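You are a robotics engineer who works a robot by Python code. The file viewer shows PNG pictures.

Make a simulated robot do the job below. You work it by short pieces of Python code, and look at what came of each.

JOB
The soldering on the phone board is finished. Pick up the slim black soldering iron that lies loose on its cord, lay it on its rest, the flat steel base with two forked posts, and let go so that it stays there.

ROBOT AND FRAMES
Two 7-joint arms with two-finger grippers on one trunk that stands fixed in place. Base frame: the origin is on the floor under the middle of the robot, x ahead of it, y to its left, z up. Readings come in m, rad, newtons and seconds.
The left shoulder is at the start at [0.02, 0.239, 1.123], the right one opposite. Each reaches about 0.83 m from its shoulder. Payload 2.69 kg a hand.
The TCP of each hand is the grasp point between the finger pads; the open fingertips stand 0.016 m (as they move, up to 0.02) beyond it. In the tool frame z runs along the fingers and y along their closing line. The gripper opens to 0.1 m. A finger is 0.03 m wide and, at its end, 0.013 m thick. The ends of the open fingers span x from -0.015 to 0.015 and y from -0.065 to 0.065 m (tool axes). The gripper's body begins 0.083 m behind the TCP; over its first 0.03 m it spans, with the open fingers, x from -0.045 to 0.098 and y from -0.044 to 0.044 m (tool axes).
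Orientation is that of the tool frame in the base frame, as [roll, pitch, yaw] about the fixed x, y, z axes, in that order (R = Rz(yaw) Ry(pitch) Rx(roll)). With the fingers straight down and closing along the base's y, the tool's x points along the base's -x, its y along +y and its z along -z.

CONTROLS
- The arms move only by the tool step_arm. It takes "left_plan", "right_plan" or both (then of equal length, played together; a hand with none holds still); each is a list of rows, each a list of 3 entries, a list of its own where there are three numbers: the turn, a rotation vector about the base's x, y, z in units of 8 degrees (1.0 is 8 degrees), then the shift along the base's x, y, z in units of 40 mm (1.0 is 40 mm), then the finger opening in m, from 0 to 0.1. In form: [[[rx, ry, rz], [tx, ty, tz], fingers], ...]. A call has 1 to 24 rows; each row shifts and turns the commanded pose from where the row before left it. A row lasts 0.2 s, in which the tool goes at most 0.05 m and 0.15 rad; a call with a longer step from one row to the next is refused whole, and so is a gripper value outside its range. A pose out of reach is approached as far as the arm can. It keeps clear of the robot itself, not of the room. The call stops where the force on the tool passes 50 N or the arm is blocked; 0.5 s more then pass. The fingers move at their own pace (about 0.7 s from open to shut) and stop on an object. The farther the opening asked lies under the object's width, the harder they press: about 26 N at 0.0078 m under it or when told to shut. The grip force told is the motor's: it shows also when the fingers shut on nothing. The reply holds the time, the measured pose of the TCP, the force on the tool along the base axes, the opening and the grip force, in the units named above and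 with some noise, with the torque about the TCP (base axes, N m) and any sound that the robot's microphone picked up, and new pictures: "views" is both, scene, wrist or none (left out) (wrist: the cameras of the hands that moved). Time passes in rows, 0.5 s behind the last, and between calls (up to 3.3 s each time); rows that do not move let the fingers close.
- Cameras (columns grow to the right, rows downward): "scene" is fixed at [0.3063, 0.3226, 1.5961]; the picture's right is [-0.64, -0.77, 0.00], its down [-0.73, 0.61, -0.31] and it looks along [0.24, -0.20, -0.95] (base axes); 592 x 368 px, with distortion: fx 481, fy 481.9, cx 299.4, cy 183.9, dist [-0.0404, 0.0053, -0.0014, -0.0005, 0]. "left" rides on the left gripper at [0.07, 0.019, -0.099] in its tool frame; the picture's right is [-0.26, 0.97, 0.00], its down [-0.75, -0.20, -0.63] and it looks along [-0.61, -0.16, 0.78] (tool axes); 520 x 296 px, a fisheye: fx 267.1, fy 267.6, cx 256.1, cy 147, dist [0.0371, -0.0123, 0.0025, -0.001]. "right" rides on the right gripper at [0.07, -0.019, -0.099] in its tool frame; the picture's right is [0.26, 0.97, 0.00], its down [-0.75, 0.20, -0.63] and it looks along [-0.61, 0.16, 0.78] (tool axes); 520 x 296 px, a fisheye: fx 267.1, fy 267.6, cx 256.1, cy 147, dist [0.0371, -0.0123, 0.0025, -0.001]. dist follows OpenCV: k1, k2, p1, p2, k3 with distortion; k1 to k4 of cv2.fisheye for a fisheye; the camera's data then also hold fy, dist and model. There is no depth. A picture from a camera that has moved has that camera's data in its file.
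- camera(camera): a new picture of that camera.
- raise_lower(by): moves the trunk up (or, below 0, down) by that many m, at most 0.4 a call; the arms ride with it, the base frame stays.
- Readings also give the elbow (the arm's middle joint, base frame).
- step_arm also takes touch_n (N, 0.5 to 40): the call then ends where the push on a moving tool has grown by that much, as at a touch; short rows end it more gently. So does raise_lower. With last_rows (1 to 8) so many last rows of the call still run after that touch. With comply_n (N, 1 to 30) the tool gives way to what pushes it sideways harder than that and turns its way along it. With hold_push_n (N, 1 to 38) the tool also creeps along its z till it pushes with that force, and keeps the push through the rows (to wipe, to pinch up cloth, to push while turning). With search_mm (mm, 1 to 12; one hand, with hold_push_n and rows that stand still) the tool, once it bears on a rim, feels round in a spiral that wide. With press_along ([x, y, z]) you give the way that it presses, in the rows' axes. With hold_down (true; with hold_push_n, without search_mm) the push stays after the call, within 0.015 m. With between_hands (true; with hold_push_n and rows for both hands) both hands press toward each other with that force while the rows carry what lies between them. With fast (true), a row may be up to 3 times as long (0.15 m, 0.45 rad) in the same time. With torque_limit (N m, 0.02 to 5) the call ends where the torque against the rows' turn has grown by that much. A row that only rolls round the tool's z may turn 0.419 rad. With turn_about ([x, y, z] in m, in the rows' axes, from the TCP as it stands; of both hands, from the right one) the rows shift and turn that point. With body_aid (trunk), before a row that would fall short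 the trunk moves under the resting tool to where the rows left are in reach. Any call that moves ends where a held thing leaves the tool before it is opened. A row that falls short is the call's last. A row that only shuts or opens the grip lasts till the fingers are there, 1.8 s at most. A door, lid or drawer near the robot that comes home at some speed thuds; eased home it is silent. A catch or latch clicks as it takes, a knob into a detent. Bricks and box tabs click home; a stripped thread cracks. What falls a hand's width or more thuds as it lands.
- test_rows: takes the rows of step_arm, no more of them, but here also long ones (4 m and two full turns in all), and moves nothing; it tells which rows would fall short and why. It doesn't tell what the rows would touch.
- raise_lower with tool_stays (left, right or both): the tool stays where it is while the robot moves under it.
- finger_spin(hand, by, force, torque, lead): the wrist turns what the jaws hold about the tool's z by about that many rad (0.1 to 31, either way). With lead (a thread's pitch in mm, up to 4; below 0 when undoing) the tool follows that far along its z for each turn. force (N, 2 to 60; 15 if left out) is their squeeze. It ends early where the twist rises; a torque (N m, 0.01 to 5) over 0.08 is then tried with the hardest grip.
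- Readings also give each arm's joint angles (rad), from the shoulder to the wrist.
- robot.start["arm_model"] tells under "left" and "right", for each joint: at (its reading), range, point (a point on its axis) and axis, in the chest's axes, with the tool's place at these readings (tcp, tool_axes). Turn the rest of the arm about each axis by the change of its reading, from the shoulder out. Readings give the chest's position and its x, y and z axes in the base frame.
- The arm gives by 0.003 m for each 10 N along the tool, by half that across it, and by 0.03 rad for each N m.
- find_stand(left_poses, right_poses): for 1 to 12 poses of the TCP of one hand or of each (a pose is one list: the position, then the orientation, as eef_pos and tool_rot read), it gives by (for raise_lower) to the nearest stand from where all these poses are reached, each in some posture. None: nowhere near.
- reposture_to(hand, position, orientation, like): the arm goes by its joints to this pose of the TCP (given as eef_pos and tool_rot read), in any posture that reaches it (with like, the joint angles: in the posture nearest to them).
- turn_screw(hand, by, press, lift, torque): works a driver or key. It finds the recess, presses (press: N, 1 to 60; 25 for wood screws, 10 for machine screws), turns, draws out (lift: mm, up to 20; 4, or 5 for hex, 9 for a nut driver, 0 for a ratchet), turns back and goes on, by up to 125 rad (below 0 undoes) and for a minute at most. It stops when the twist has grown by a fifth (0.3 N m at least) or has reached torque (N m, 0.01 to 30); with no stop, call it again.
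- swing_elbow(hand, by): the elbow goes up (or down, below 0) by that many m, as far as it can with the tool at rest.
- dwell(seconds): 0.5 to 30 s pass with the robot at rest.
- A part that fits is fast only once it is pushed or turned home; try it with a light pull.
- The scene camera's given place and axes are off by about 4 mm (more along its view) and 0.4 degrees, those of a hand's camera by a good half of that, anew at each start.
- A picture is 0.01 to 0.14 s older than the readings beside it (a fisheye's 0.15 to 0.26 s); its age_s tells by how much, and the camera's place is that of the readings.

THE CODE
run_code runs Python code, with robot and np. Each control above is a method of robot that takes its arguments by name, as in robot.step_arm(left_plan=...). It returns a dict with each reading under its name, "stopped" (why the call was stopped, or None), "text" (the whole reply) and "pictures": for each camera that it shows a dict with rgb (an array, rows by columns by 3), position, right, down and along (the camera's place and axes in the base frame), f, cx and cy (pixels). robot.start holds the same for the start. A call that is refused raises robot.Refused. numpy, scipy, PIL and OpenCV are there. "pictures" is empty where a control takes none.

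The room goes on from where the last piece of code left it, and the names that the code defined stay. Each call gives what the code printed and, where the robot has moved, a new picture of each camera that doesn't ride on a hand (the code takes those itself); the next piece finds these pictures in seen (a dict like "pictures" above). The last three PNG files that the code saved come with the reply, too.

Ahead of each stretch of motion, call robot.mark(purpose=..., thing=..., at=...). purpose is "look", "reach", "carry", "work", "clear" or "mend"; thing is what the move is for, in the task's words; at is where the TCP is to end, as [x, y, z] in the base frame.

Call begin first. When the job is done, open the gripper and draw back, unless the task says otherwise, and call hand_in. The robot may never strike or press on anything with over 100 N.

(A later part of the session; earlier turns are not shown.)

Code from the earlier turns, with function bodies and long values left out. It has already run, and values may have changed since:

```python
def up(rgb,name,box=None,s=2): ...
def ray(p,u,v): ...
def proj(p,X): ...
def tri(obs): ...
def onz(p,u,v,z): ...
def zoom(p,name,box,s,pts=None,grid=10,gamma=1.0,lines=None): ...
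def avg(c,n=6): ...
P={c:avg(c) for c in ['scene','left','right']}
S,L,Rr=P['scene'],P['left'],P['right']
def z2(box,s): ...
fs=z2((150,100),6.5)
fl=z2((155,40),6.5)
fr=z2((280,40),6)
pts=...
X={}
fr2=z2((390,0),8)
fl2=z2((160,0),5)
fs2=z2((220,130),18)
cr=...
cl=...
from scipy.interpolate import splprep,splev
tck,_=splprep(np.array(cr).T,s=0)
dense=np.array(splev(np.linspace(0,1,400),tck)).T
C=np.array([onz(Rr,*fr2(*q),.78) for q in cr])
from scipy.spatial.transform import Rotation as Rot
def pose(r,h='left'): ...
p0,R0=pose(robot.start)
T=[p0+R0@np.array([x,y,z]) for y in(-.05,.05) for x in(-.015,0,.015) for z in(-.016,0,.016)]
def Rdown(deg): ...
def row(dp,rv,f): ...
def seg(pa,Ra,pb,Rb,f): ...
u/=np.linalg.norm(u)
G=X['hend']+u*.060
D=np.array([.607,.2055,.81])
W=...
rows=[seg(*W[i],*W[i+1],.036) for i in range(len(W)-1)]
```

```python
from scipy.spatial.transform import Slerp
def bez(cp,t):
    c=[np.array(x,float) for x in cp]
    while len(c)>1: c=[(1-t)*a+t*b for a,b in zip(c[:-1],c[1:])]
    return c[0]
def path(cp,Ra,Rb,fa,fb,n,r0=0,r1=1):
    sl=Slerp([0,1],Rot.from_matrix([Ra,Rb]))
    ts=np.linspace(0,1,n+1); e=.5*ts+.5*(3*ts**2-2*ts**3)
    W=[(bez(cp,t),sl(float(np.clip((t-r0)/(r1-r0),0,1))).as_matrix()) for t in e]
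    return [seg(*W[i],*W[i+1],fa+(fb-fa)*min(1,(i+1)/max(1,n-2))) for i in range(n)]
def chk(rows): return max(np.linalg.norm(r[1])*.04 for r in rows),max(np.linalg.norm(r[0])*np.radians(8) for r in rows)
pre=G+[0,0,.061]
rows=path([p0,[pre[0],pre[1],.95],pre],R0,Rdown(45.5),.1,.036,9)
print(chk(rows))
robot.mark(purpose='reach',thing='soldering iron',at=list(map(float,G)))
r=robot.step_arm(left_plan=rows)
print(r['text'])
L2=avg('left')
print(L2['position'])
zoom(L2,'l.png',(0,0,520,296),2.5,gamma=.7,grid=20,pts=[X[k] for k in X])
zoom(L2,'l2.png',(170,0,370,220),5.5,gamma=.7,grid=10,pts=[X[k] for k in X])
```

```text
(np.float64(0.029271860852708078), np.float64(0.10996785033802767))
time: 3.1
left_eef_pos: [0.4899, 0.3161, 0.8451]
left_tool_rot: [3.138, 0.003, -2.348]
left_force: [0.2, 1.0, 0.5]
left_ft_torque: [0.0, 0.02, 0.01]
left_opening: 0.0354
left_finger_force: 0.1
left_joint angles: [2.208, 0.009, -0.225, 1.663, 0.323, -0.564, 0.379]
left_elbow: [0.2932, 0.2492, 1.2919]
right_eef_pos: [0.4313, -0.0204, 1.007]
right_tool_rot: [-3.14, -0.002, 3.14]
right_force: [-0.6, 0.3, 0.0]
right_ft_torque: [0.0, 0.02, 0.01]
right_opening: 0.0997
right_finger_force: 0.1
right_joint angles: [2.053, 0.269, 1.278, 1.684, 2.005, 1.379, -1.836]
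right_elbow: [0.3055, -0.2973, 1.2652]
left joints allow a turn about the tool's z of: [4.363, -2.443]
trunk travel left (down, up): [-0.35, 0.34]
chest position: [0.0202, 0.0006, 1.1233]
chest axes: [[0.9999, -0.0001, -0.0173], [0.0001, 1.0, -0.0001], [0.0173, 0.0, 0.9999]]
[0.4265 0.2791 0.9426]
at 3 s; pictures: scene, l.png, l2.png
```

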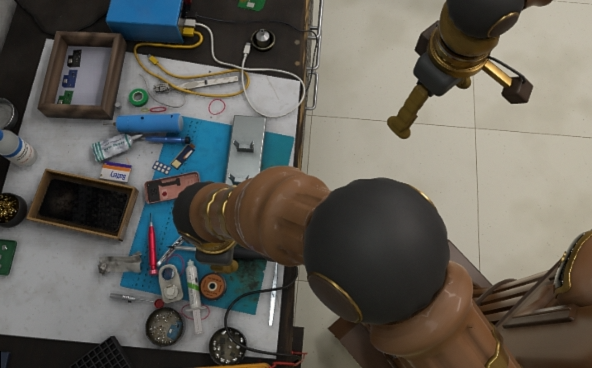

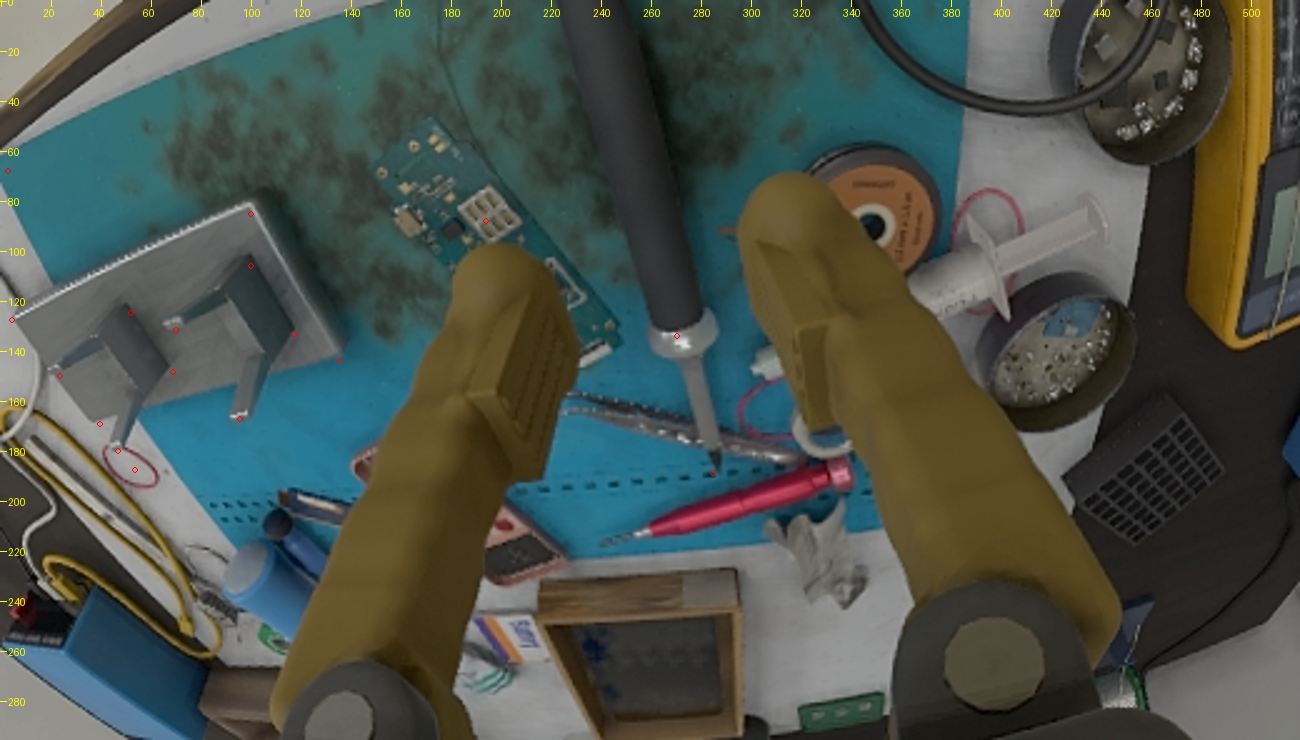

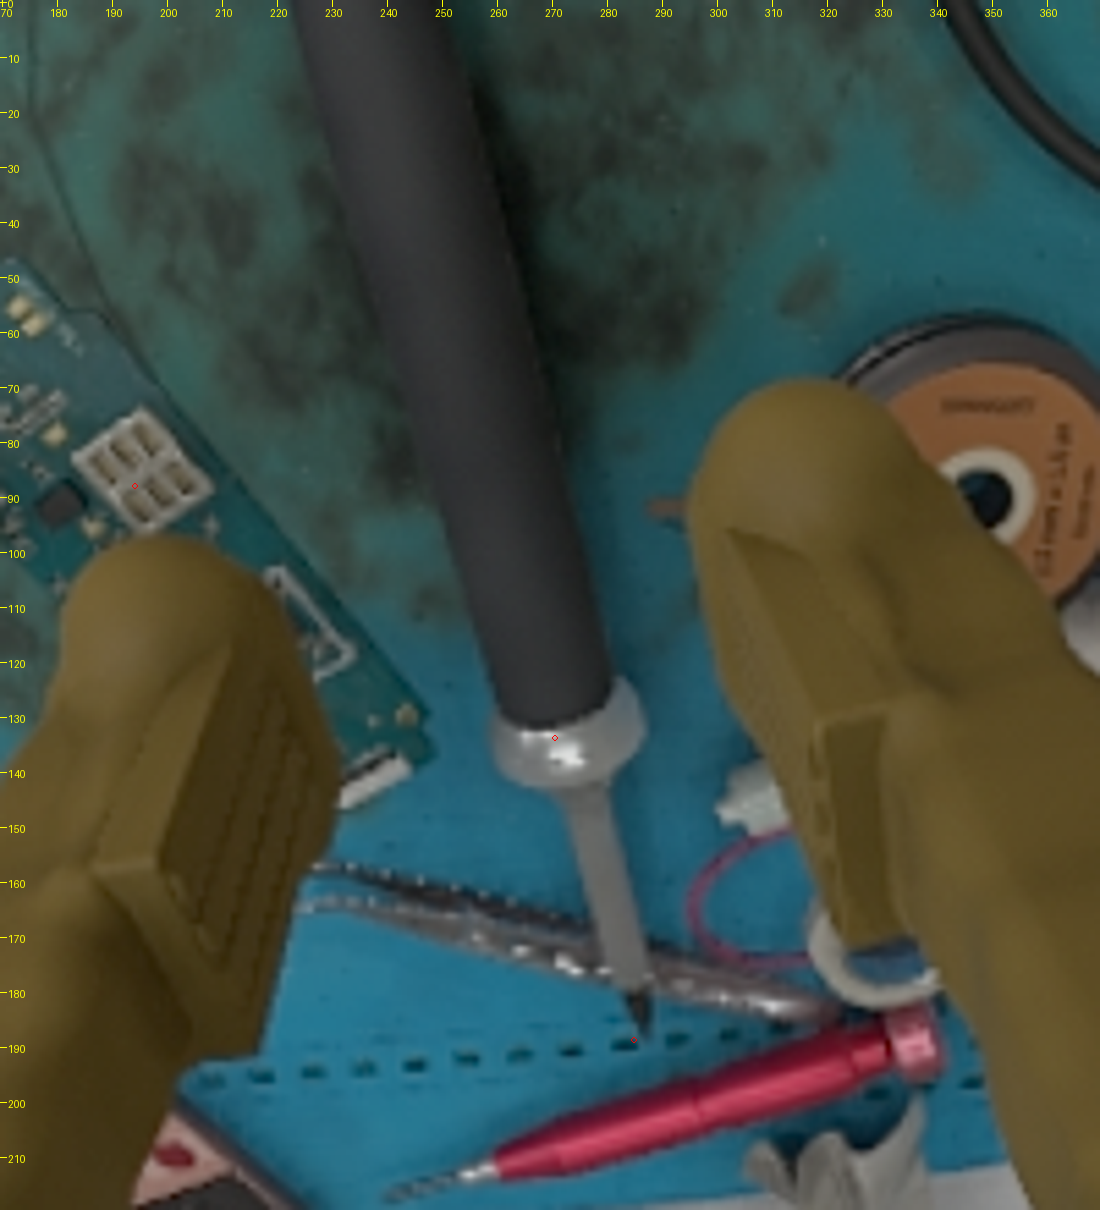

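```python
zoom(L2,'l.png',(0,70,150,200),8,gamma=.8,grid=10)
S2=avg('scene')
zoom(S2,'s.png',(100,230,330,368),5,gamma=.7)
```

```text
at 3 s; pictures: l.png, s.png
```

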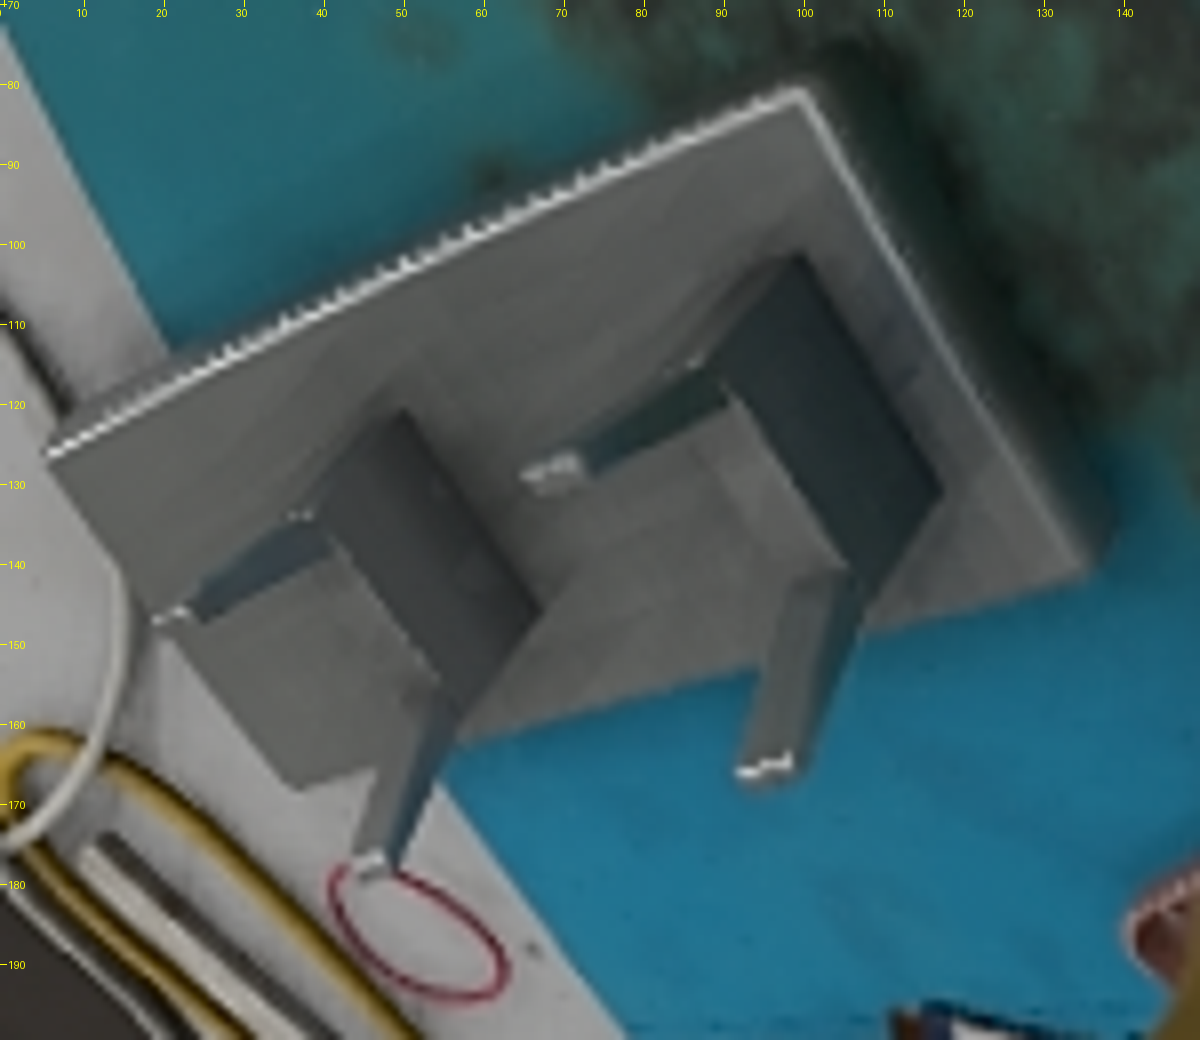

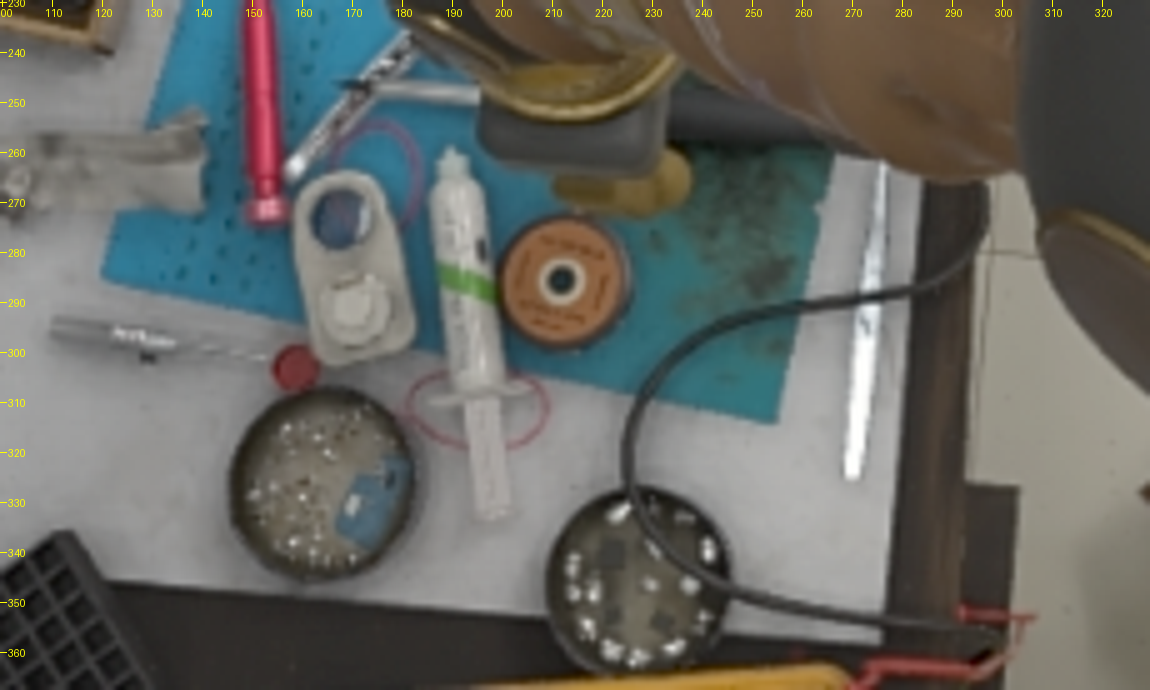

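```python
from scipy.optimize import least_squares
fa=z2((0,70),8); fb=z2((170,0),5.5); fL=z2((165,150),16); fS2=z2((100,230),5)
ob={k:list(v) for k,v in pts.items()}
ob['tip'].append((L2,*fb(645,1038))); ob['collar'].append((L2,*fb(569,728)))
ob['chip'].append((L2,*fb(143,470)))
ob['b_nearL']=[(S,*fs2(95,1055)),(L,*fL(945,325)),(L2,*fa(1090,570))]
ob['b_nearR']=[(S,*fs2(660,1095)),(L,*fL(432,120)),(L2,*fa(800,92))]
ob['b_farL']=[(S,*fs(548,100)),(L,*fL(478,1022)),(Rr,*fr(175,898)),(L2,*fa(298,790))]
ob['b_farR']=[(S,*fs(752,110)),(L,*fL(48,865)),(Rr,*fr(93,780)),(L2,*fa(48,456))]
ob['p1_L']=[(S,*fs2(168,812)),(L,*fL(740,640)),(L2,*fa(768,772))]
ob['p1_R']=[(S,*fs2(527,852)),(L,*fL(418,520)),(L2,*fa(555,472))]
ob['p2_L']=[(S,*fs2(246,210)),(L,*fL(507,972)),(L2,*fa(372,866))]
ob['p2_R']=[(S,*fs2(601,228)),(L,*fL(217,857)),(L2,*fa(172,616))]
ob['p1_baseL']=[(S,*fs2(238,985)),(L,*fL(782,345)),(L2,*fa(944,490))]
ob['p1_baseR']=[(S,*fs2(528,1005)),(L,*fL(528,240)),(L2,*fa(802,252))]
ob['p2_baseL']=[(S,*fs2(310,390)),(L,*fL(560,672)),(L2,*fa(543,610))]
ob['p2_baseR']=[(S,*fs2(604,408)),(L,*fL(335,590)),(L2,*fa(405,408))]
ob['s1L']=[(S,*fs2(255,930)),(L,*fL(732,438)),(L2,*fa(848,570))]
ob['s1R']=[(S,*fs2(465,942)),(L,*fL(535,368)),(L2,*fa(727,385))]
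ob['s2L']=[(S,*fs2(342,325)),(L,*fL(505,790)),(L2,*fa(445,690))]
ob['s2R']=[(S,*fs2(540,333)),(L,*fL(340,730)),(L2,*fa(328,528))]
ob['ring'].append((L2,*fa(418,930)))
ob['spool']=[(S,*fS2(562,281)),(L,*fl(806,319)),(Rr,*fr(1108,488)),(L2,*fb(982,500))]
ob['matc2']=[(S,*fS2(777,424)),(L,*fl2(424,170)),(Rr,*fr2(693,604))]
ob['syr']=[(S,*fS2(452,148)),(L,*fl(876,552)),(L2,*fb(718,815))]
def adj(p,x):
    A=np.stack([p['right'],p['down'],p['along']],1)
    A2=A@Rot.from_rotvec(x[3:6]).as_matrix()
    q=dict(p);q['position']=p['position']+A@x[:3];q['right'],q['down'],q['along']=A2.T;return q
def BA(ob,cams):
    keys=list(ob);X0=np.array([tri(ob[k])[0] for k in keys]);nc=len(cams)
    def getc(x): return {id(p):adj(p,x[6*g:6*g+6]+x[18+6*i:24+6*i]) for i,(p,g) in enumerate(cams)}
    def res(x):
        c=getc(x);Y=x[18+6*nc:].reshape(-1,3);o=[]
        for k,y in zip(keys,Y):
            for p,u_,v_ in ob[k]: o+=list((proj(c[id(p)],y)[0]-[u_,v_])/.6)
        o+=list(x[:6]/[.003,.003,.006,.005,.005,.005])
        o+=list(x[6:18]/np.tile([.0017,.0017,.003,.003,.003,.003],2))
        o+=list(x[18:18+6*nc]/np.tile([.0004]*3+[.0015]*3,nc))
        return np.array(o)
    s=least_squares(res,np.r_[np.zeros(18+6*nc),X0.ravel()],x_scale=.001,loss='soft_l1')
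    return dict(zip(keys,s.x[18+6*nc:].reshape(-1,3))),getc(s.x),s
cams=[(S,0),(L,1),(Rr,2),(L2,1)]
Y,CC,sol=BA(ob,cams)
print(sol.x[:18].reshape(3,6),np.sqrt(np.mean(sol.fun**2)))
for k in Y: print(k,Y[k])
# handle's edges in the hand picture
c2=CC[id(L2)]
for a,b in [((294,10),(455,10)),((405,380),(548,380)),((490,680),(610,660))]:
    A_=onz(c2,*fb(*a),.773);B_=onz(c2,*fb(*b),.773);m=(A_+B_)/2
    n=np.array([-u[1],u[0],0]);print(m,(m-G)@n,(m-G)@u,(B_-A_)@n)
```

```text
[[ 0.0013  0.0005 -0.003  -0.002   0.0031  0.0066]
 [-0.0028  0.0001  0.0019  0.0009 -0.0007 -0.0011]
 [ 0.0004  0.0006  0.0008 -0.0006 -0.0002  0.    ]] 0.4265135616586098
tip [0.5714 0.3956 0.7766]
collar [0.5251 0.3504 0.7755]
hend [0.4473 0.2718 0.7755]
relief [0.4302 0.2548 0.7754]
matnotch [0.4322 0.2942 0.7622]
matcorner [0.592  0.092  0.7602]
chip [0.5239 0.283  0.7649]
b_nearL [0.59   0.2565 0.7749]
b_nearR [0.5505 0.214  0.7735]
b_farL [0.6956 0.1527 0.7727]
b_farR [0.6551 0.1095 0.7713]
p1_L [0.5909 0.2382 0.8154]
p1_R [0.5652 0.2144 0.8164]
p2_L [0.635  0.1935 0.8158]
p2_R [0.6114 0.1681 0.8148]
p1_baseL [0.5859 0.2397 0.7772]
p1_baseR [0.5658 0.2188 0.7763]
p2_baseL [0.6318 0.194  0.7758]
p2_baseR [0.6118 0.1728 0.7749]
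ring [0.7371 0.1649 0.7608]
s1L [0.5835 0.2367 0.7949]
s1R [0.569  0.2207 0.7939]
s2L [0.6282 0.1913 0.7952]
s2R [0.6146 0.1746 0.7932]
spool [0.4667 0.3771 0.7752]
matc2 [0.385  0.3518 0.7626]
syr [0.5286 0.3793 0.7732]
[0.455  0.2809 0.773 ] 0.001133911007126715 -0.050483987272377906 0.01691621581122243
[0.4881 0.3135 0.773 ] 0.0002648512342174222 -0.004026332413118602 0.016809177609160047
[0.5197 0.3439 0.773 ] -0.0010133014133979234 0.039754574292820546 0.016715725284098547
at 3 s; pictures: none, as the robot has not moved
```

```python
G=np.array([.4885,.3132,.7845])
rows=path([pre,G],Rdown(45.5),Rdown(45.0),.036,.036,5)
rows+=[row([0,0,0],[0,0,0],.036),row([0,0,0],[0,0,0],0.0)]
robot.mark(purpose='reach',thing='soldering iron',at=list(map(float,G)))
r=robot.step_arm(left_plan=rows)
print(r['text'])
L3=avg('left')
zoom(L3,'l.png',(0,0,520,296),2.5,gamma=.7,grid=20,pts=[Y[k] for k in Y])
```

```text
time: 5.3
left_eef_pos: [0.4855, 0.3128, 0.7857]
left_tool_rot: [3.14, -0.002, -2.355]
left_force: [-0.4, 0.3, -0.2]
left_mean force: [0.33, -0.21, -0.1]
left_ft_torque: [-0.03, 0.04, -0.01]
left_opening: 0.0171
left_finger_force: 25.8
left_joint angles: [2.065, 0.038, -0.187, 1.616, 0.333, -0.463, 0.365]
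left_elbow: [0.3165, 0.257, 1.2515]
right_eef_pos: [0.4313, -0.0205, 1.0069]
right_tool_rot: [-3.14, -0.002, 3.14]
right_force: [0.2, -0.6, 0.1]
right_mean force: [-0.14, 0.05, 0.22]
right_ft_torque: [-0.01, -0.03, -0.02]
right_opening: 0.0997
right_finger_force: 0.0
right_joint angles: [2.053, 0.269, 1.278, 1.684, 2.005, 1.379, -1.836]
right_elbow: [0.3055, -0.2973, 1.2652]
left joints allow a turn about the tool's z of: [4.363, -2.967]
trunk travel left (down, up): [-0.35, 0.34]
chest position: [0.0202, 0.0005, 1.1233]
chest axes: [[0.9998, 0.0, -0.0174], [0.0, 1.0, 0.0], [0.0174, 0.0, 0.9998]]
at 5 s; pictures: scene, l.png
```

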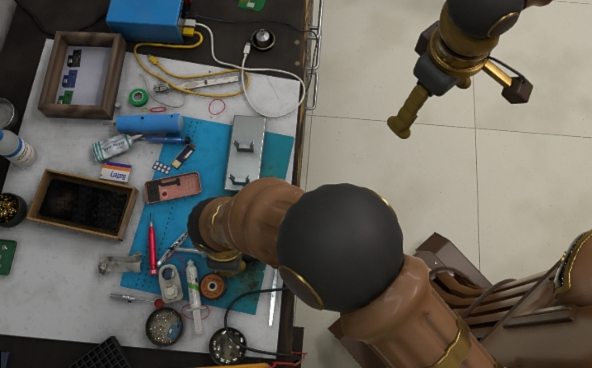

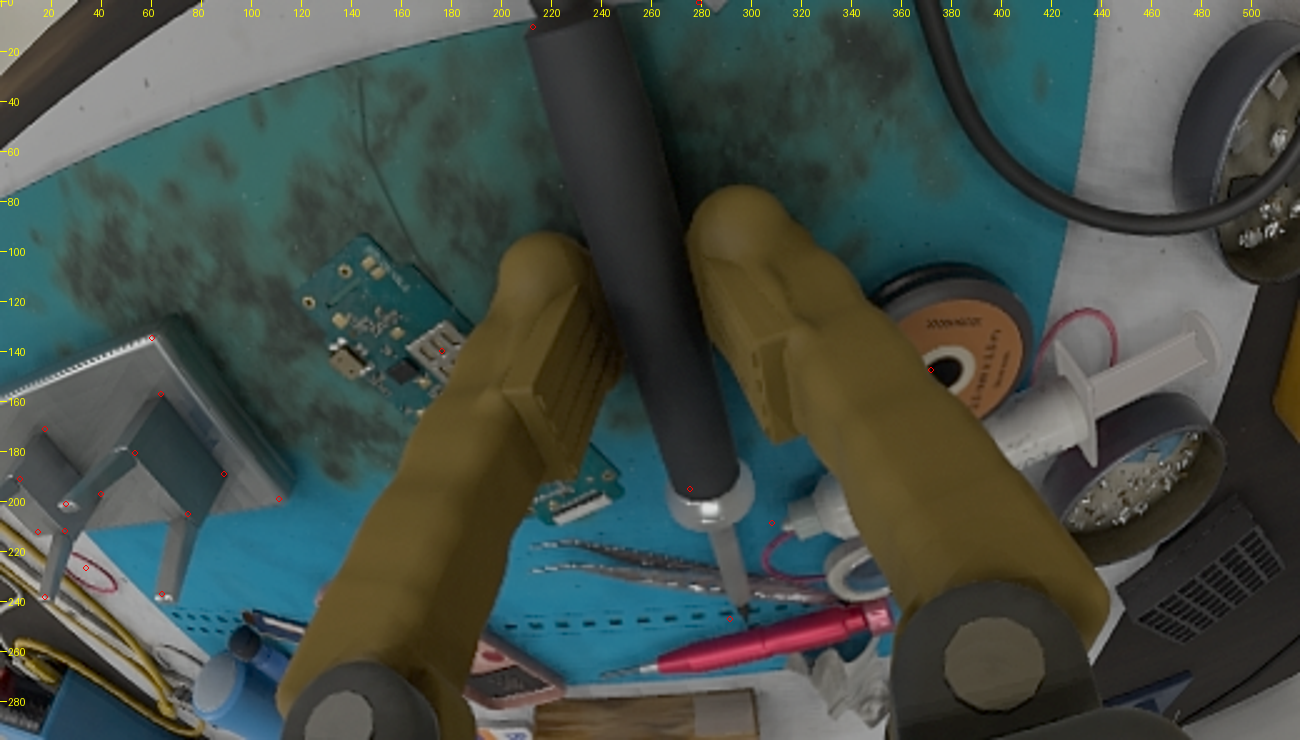

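```python
pg,Rg=pose(r)
v=np.array([1,-1,0])/np.sqrt(2)
M=np.array([.601,.2033,0])
H=M-.003*v+[0,0,.848]
rows=path([G,G+[0,0,.085],[H[0]-.02,H[1]+.02,.895],H],Rdown(45),Rdown(-45),0,0,20,r0=.10,r1=.95)
print(chk(rows),H)
robot.mark(purpose='carry',thing='soldering iron',at=[float(H[0]),float(H[1]),.814])
r=robot.step_arm(left_plan=rows)
print(r['text'])
L4=avg('left')
zoom(L4,'l.png',(0,0,520,296),2.5,gamma=.7,grid=20,pts=[Y[k] for k in Y])
zoom(L4,'l2.png',(170,0,350,260),4.6,gamma=.7,grid=10,pts=[Y[k] for k in Y])
R4=avg('right')
zoom(R4,'r.png',(270,20,520,220),5,gamma=.7,grid=20)
```

```text
(np.float64(0.013802386748836595), np.float64(0.11526873045156684)) [0.5989 0.2054 0.848 ]
time: 9.9
left_eef_pos: [0.597, 0.2051, 0.848]
left_tool_rot: [3.141, 0.001, 2.356]
left_force: [1.0, 0.1, -0.4]
left_ft_torque: [0.0, -0.01, -0.02]
left_opening: 0.0171
left_finger_force: 25.9
left_joint angles: [1.981, 0.009, 0.136, 1.086, -0.164, -0.887, -0.635]
left_elbow: [0.3263, 0.237, 1.2264]
right_eef_pos: [0.4314, -0.0205, 1.0069]
right_tool_rot: [-3.14, -0.002, 3.14]
right_force: [0.1, -1.2, 0.1]
right_ft_torque: [0.0, 0.01, -0.02]
right_opening: 0.0997
right_finger_force: 0.0
right_joint angles: [2.053, 0.269, 1.278, 1.684, 2.005, 1.379, -1.836]
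right_elbow: [0.3055, -0.2973, 1.2652]
left joints allow a turn about the tool's z of: [2.618, -3.84]
trunk travel left (down, up): [-0.35, 0.34]
chest position: [0.0204, 0.0005, 1.1233]
chest axes: [[0.9998, 0.0, -0.0175], [0.0, 1.0, 0.0], [0.0175, 0.0, 0.9998]]
at 10 s; pictures: scene, l.png, l2.png, r.png
```

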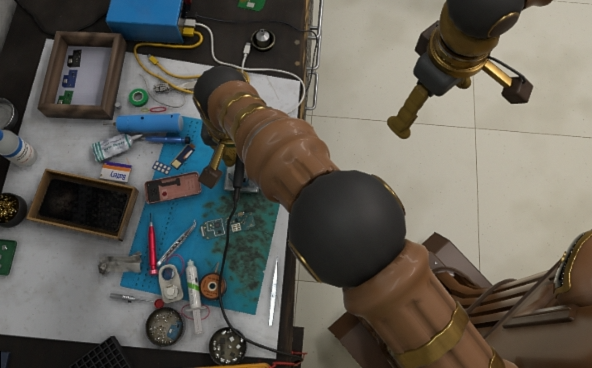

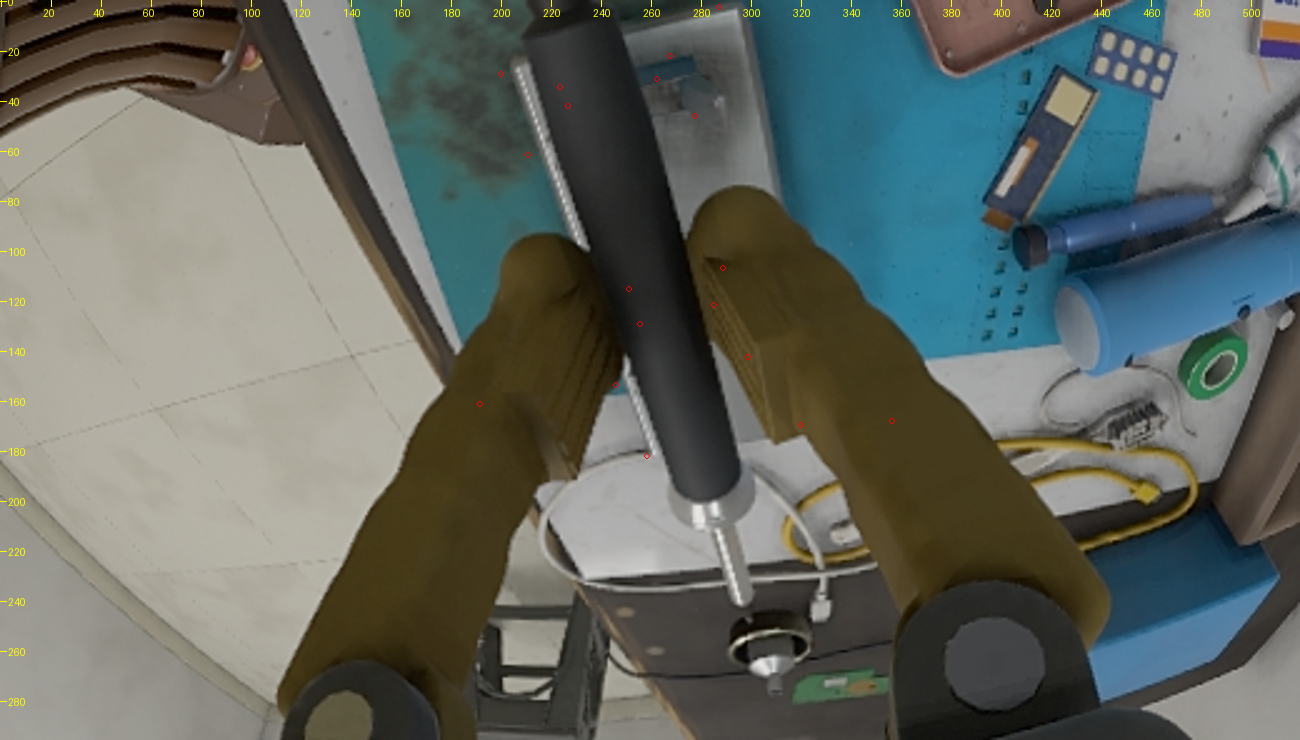

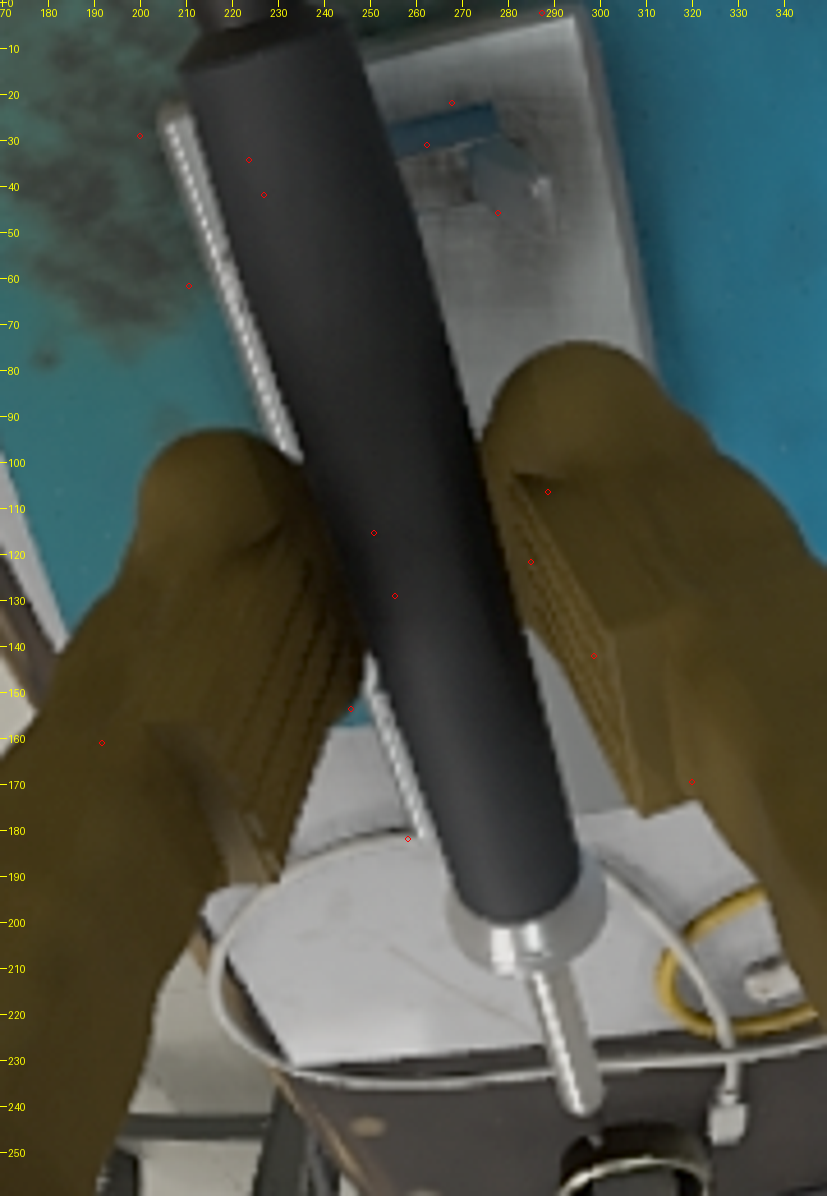

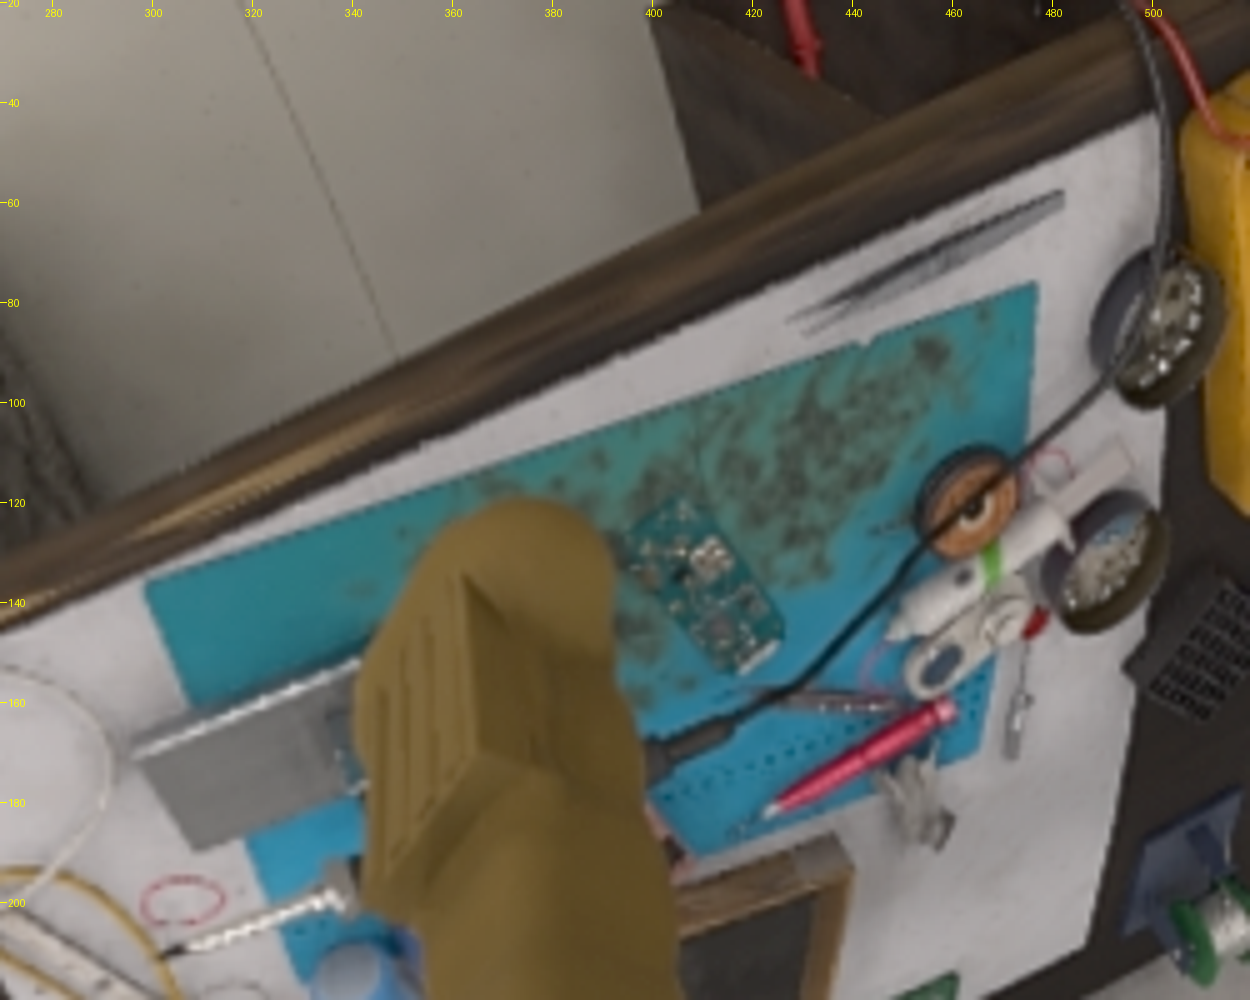

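```python
f4=z2((170,0),4.6); f3=z2((0,0),2.5)
ob2={k:list(v_) for k,v_ in ob.items()}
ob2['b_nearR'].append((L4,*f4(168,120)));ob2['b_nearL'].append((L4,*f4(574,16)))
ob2['p1_baseL'].append((L4,*f4(492,102)));ob2['s1L'].append((L4,*f4(469,138)));ob2['p1_L'].append((L4,*f4(545,205)))
ob2['b_nearR'].append((L3,*f3(156,336)));ob2['b_nearL'].append((L3,*f3(286,500)))
ob2['p1_R'].append((L3,*f3(67,506)));ob2['p1_L'].append((L3,*f3(165,599)));ob2['p2_L'].append((L3,*f3(45,600)))
ob2['p1_baseR'].append((L3,*f3(161,396)));ob2['p1_baseL'].append((L3,*f3(229,476)))
ob2['spool'].append((L3,*f3(945,375)))
ob2['tape']=[(S,*z2((100,80),4.5)(173,74)),(L4,*f3(1219,369)),(L,*f3(667,610)),(Rr,*f3(820,591))]
ob2['gold']=[(S,*fs(172,415)),(L4,*f3(1070,100)),(L,*fl(685,1038))]
cams=[(S,0),(L,1),(Rr,2),(L2,1),(L3,1),(L4,1)]
Y2,CC,sol=BA(ob2,cams)
print(sol.x[:18].reshape(3,6),np.sqrt(np.mean(sol.fun**2)));print(sol.x[18:18+36].reshape(6,6))
p4,R4m=pose(r)
for k in ['b_nearL','b_nearR','b_farL','b_farR','p1_L','p1_R','p2_L','p2_R','s1L','s1R','s2L','s2R','p1_baseL','p1_baseR']:
    print(k,Y2[k],R4m.T@(Y2[k]-p4))
c4=CC[id(L4)]
for a,b in [((185,80),(358,45)),((268,370),(452,330)),((452,875),(575,840))]:
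    A_=onz(c4,*f4(*a),.837);B_=onz(c4,*f4(*b),.837);m=(A_+B_)/2
    print('handle',R4m.T@(m-p4),np.linalg.norm(A_-B_))
for k,q in {'collar':(529,905),'tip':(596,1142)}.items(): print(k,R4m.T@(onz(c4,*f4(*q),.837)-p4))
fr4=z2((270,20),5)
print('tip',tri([(c4,*f4(597,1142)),(R4,*fr4(158,958))]),'collar',tri([(c4,*f4(529,905)),(R4,*fr4(345,890))]))
zoom(c4,'l2.png',(170,0,350,260),4.6,gamma=.7,grid=10,pts=[Y2[k] for k in Y2])
```

```text
[[ 0.001   0.0002 -0.0025 -0.0015  0.0025  0.0051]
 [-0.0032  0.0003  0.0029  0.001  -0.     -0.0025]
 [ 0.0001  0.0007  0.0011 -0.0018 -0.0005 -0.0001]] 0.4908736462194789
[[ 0.      0.     -0.     -0.0001  0.0002  0.0003]
 [ 0.      0.     -0.      0.     -0.      0.0002]
 [ 0.      0.      0.     -0.0004 -0.0001 -0.    ]
 [-0.0001  0.0002  0.0001 -0.0005  0.0001 -0.0004]
 [ 0.0001 -0.0002  0.      0.0005  0.0002 -0.0004]
 [-0.0001  0.     -0.      0.0002 -0.0003  0.    ]]
b_nearL [0.5916 0.2561 0.7737] [0.04   0.0322 0.0743]
b_nearR [0.5512 0.2144 0.7729] [ 0.039  -0.0258  0.075 ]
b_farL [0.6971 0.1529 0.7721] [-0.1076  0.0338  0.076 ]
b_farR [0.6566 0.1097 0.7707] [-0.1096 -0.0254  0.0774]
p1_L [0.5924 0.2385 0.8146] [0.0269 0.0203 0.0333]
p1_R [0.5666 0.2143 0.8156] [ 0.0281 -0.015   0.0324]
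p2_L [0.6362 0.1937 0.8153] [-0.0358  0.0197  0.0327]
p2_R [0.6127 0.1682 0.8142] [-0.0372 -0.015   0.0338]
s1L [0.5852 0.2368 0.7937] [0.0308 0.014  0.0543]
s1R [0.5703 0.2208 0.7932] [ 0.0301 -0.0078  0.0547]
s2L [0.6296 0.1915 0.7945] [-0.0326  0.0134  0.0535]
s2R [0.616  0.1747 0.7926] [-0.0349 -0.008   0.0555]
p1_baseL [0.5882 0.2397 0.7756] [0.0307 0.0182 0.0724]
p1_baseR [0.5663 0.2189 0.7768] [ 0.0316 -0.012   0.0712]
handle [ 0.053  -0.0001  0.0109] 0.015077698464806569
handle [ 0.0247 -0.0002  0.011 ] 0.0178529131325884
handle [-0.0471 -0.0002  0.011 ] 0.016797612704406106
collar [-0.0569  0.0001  0.0111]
tip [-0.1239 -0.0002  0.0111]
tip (array([0.6806, 0.1221, 0.8402]), [0.0002, 0.0002]) collar (array([0.6346, 0.1683, 0.8404]), [0.0002, 0.0002])
at 10 s; pictures: l2.png
```

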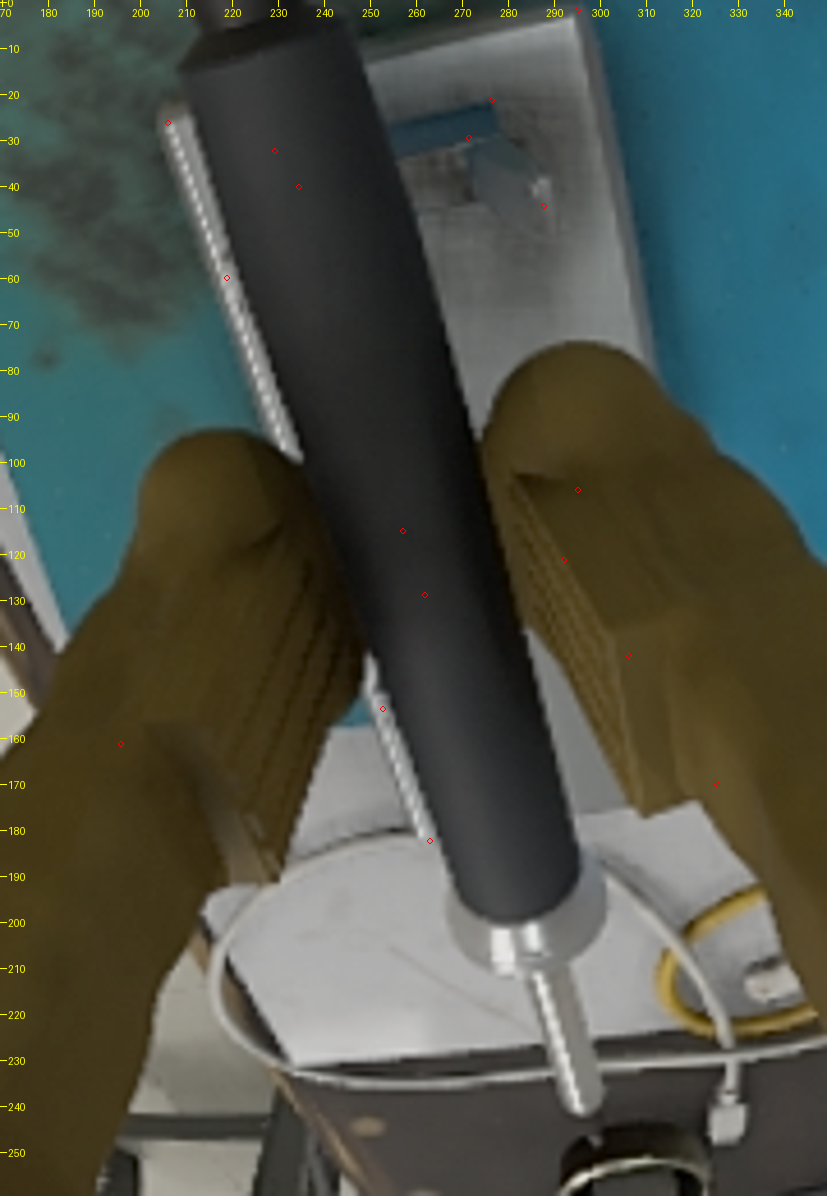

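```python
side=R4m[:,1]*.003
dz=[.003,.004,.005,.005,.005,.004,.003,.002]+[.0012]*11
sh=[.4,.4,.2]+[0]*16
rows=[row(side*a+[0,0,-d],[0,0,0],0.0) for a,d in zip(sh,dz)]
robot.mark(purpose='carry',thing='soldering iron',at=[float(p4[0]+side[0]),float(p4[1]+side[1]),.812])
r=robot.step_arm(left_plan=rows,touch_n=2.5)
print(r['text'])
mount=sol.x[6:12]
L5=adj(avg('left'),mount)
zoom(L5,'l.png',(0,0,520,296),2.5,gamma=.7,grid=20)
zoom(L5,'l2.png',(170,0,350,260),4.6,gamma=.7,grid=10,pts=[Y2[k] for k in Y2])
R5=avg('right')
zoom(R5,'r.png',(270,120,450,220),7,gamma=.7,grid=20)
```

```text
time: 13.3
left_eef_pos: [0.5994, 0.2068, 0.8144]
left_tool_rot: [3.141, 0.001, 2.356]
left_force: [1.0, -1.0, 0.7]
left_ft_torque: [-0.01, 0.0, 0.01]
left_opening: 0.0171
left_finger_force: 26.3
left_joint angles: [1.894, 0.007, 0.131, 1.028, -0.168, -0.857, -0.642]
left_elbow: [0.3335, 0.2364, 1.199]
right_eef_pos: [0.4303, -0.0218, 1.007]
right_tool_rot: [-3.14, -0.002, 3.14]
right_force: [-0.3, 0.9, -0.2]
right_ft_torque: [0.01, -0.01, 0.0]
right_opening: 0.0997
right_finger_force: 0.0
right_joint angles: [2.053, 0.272, 1.276, 1.689, 2.004, 1.377, -1.834]
right_elbow: [0.3037, -0.2975, 1.2624]
left joints allow a turn about the tool's z of: [2.618, -4.014]
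trunk travel left (down, up): [-0.35, 0.34]
chest position: [0.0202, 0.0004, 1.1233]
chest axes: [[0.9998, 0.0, -0.0174], [0.0, 1.0, 0.0001], [0.0174, -0.0001, 0.9998]]
stopped in row 14 (left hand): the force on the tool changed by as much as was asked; the commanded pose now lies on the row's line, as far along as the tool got
at 13 s; pictures: scene, l.png, l2.png, r.png
```

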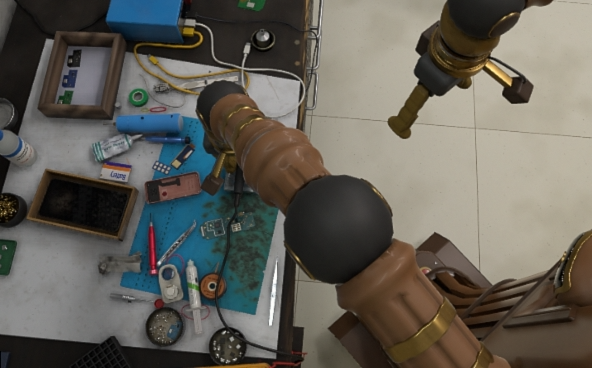

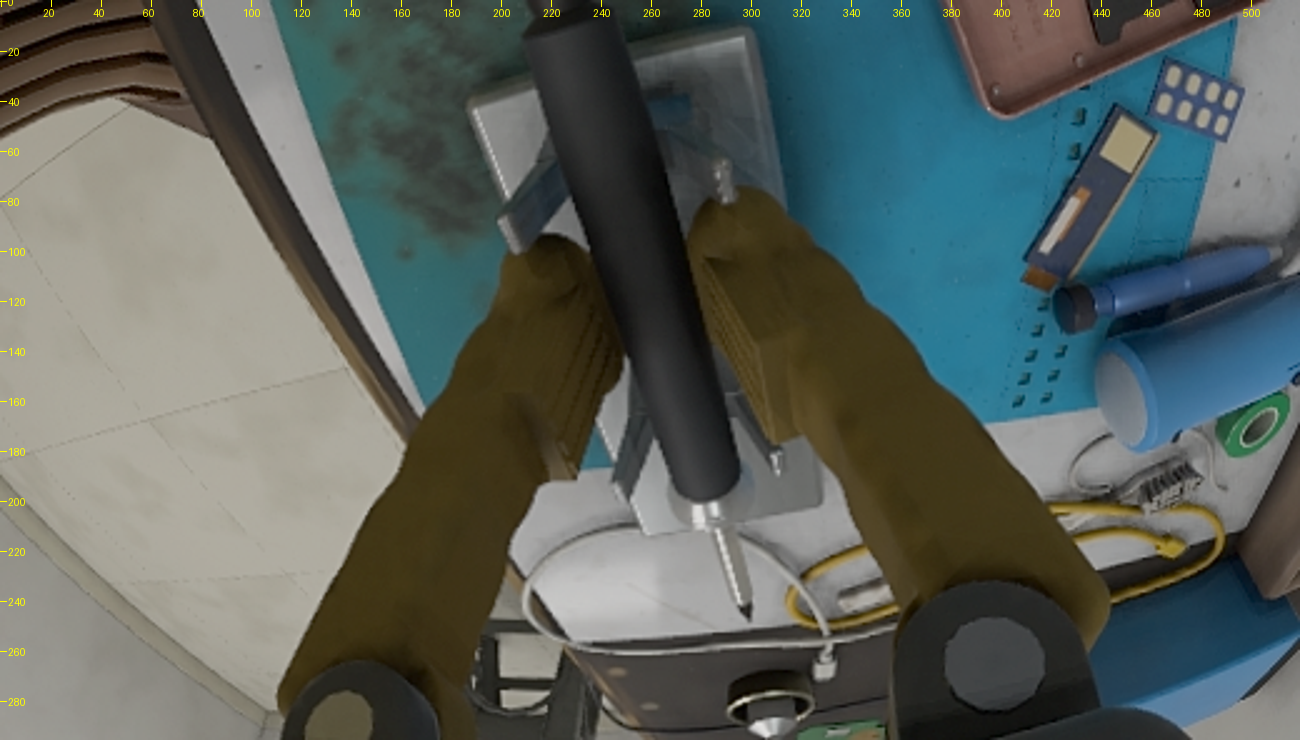

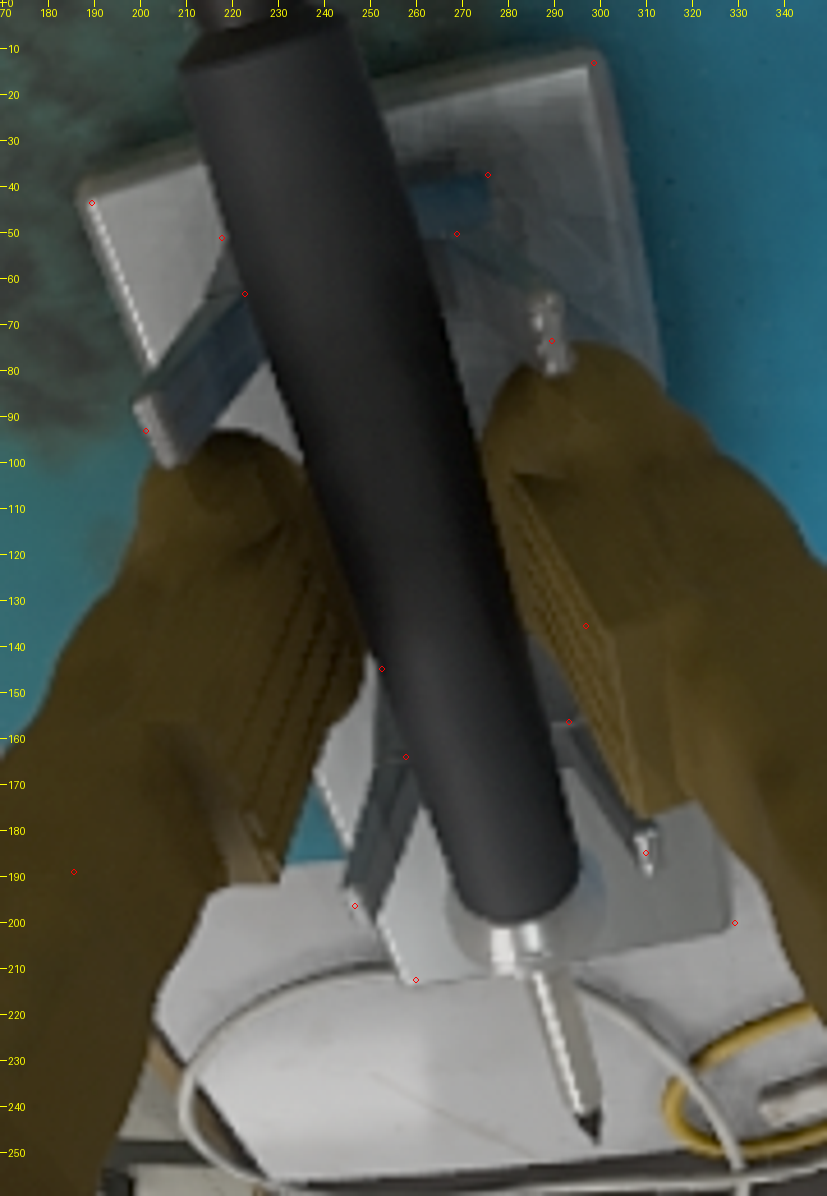

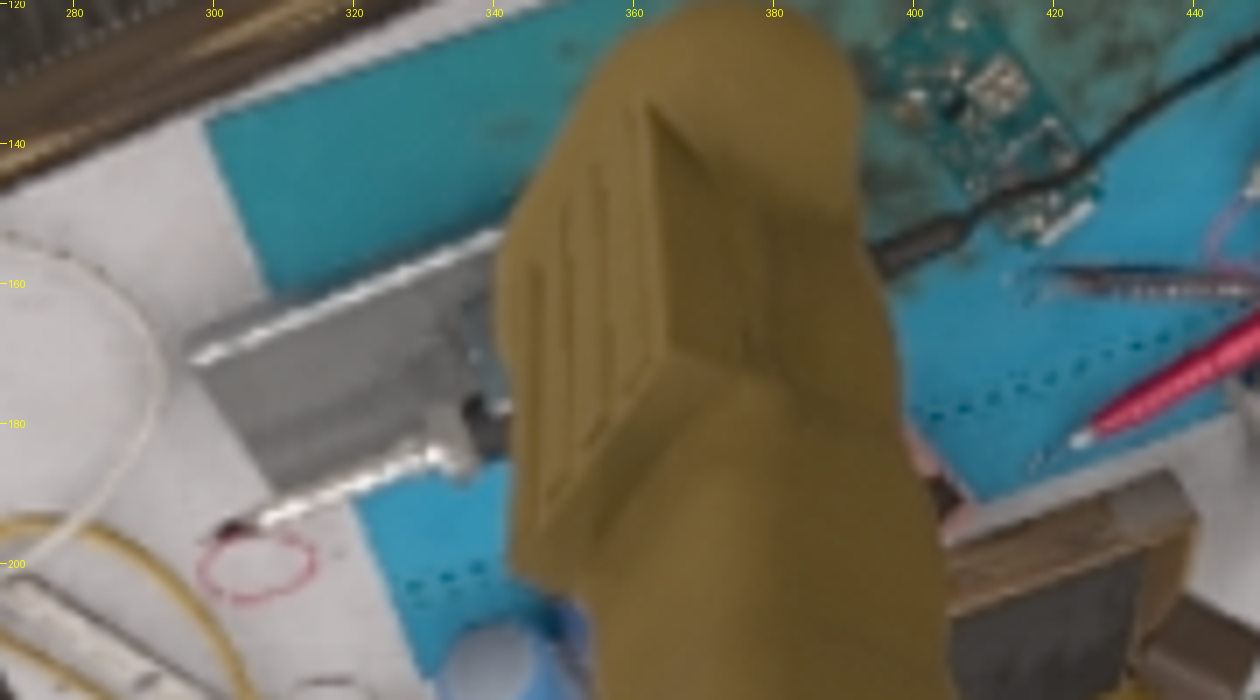

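```python
p5,R5m=pose(r)
E=p5+np.array([-.075,.075,.15])
rows=[row([0,0,0],[0,0,0],.042),row([0,0,0],[0,0,0],.042)]
mv=path([p5,p5+[0,0,.07],p5+[0,0,.13],E],R5m,R5m,.042,.042,10)
for i,q in enumerate(mv): q[2]=float(np.interp(i,[2,7],[.042,.1]))
rows+=mv
print(chk(rows))
robot.mark(purpose='clear',thing='soldering iron',at=list(map(float,E)))
r=robot.step_arm(left_plan=rows)
print(r['text'])
L6=adj(avg('left'),mount)
zoom(L6,'l.png',(0,0,520,296),2.5,gamma=.7,grid=20)
zoom(L6,'l2.png',(200,40,340,220),6.5,gamma=.7,grid=10,pts=[Y2[k] for k in Y2])
R6=avg('right')
zoom(R6,'r.png',(270,20,520,220),5,gamma=.7,grid=20)
```

```text
(np.float64(0.024092554134420605), np.float64(0.0))
time: 16.5
left_eef_pos: [0.525, 0.2811, 0.9642]
left_tool_rot: [3.141, 0.003, 2.356]
left_force: [0.4, 0.3, -0.1]
left_ft_torque: [0.03, -0.03, 0.03]
left_opening: 0.0995
left_finger_force: 0.1
left_joint angles: [2.417, 0.173, 0.061, 1.531, -0.216, -0.878, -0.719]
left_elbow: [0.2515, 0.2939, 1.3432]
right_eef_pos: [0.4305, -0.0218, 1.0069]
right_tool_rot: [-3.14, -0.002, 3.14]
right_force: [-0.1, -0.3, -0.3]
right_ft_torque: [0.02, 0.02, 0.01]
right_opening: 0.0997
right_finger_force: 0.0
right_joint angles: [2.051, 0.272, 1.276, 1.688, 2.004, 1.377, -1.836]
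right_elbow: [0.3037, -0.2975, 1.2624]
left joints allow a turn about the tool's z of: [2.793, -2.793]
trunk travel left (down, up): [-0.35, 0.34]
chest position: [0.0204, 0.0005, 1.1233]
chest axes: [[0.9998, 0.0, -0.0175], [0.0, 1.0, 0.0], [0.0175, 0.0, 0.9998]]
at 16 s; pictures: scene, l.png, l2.png, r.png
```

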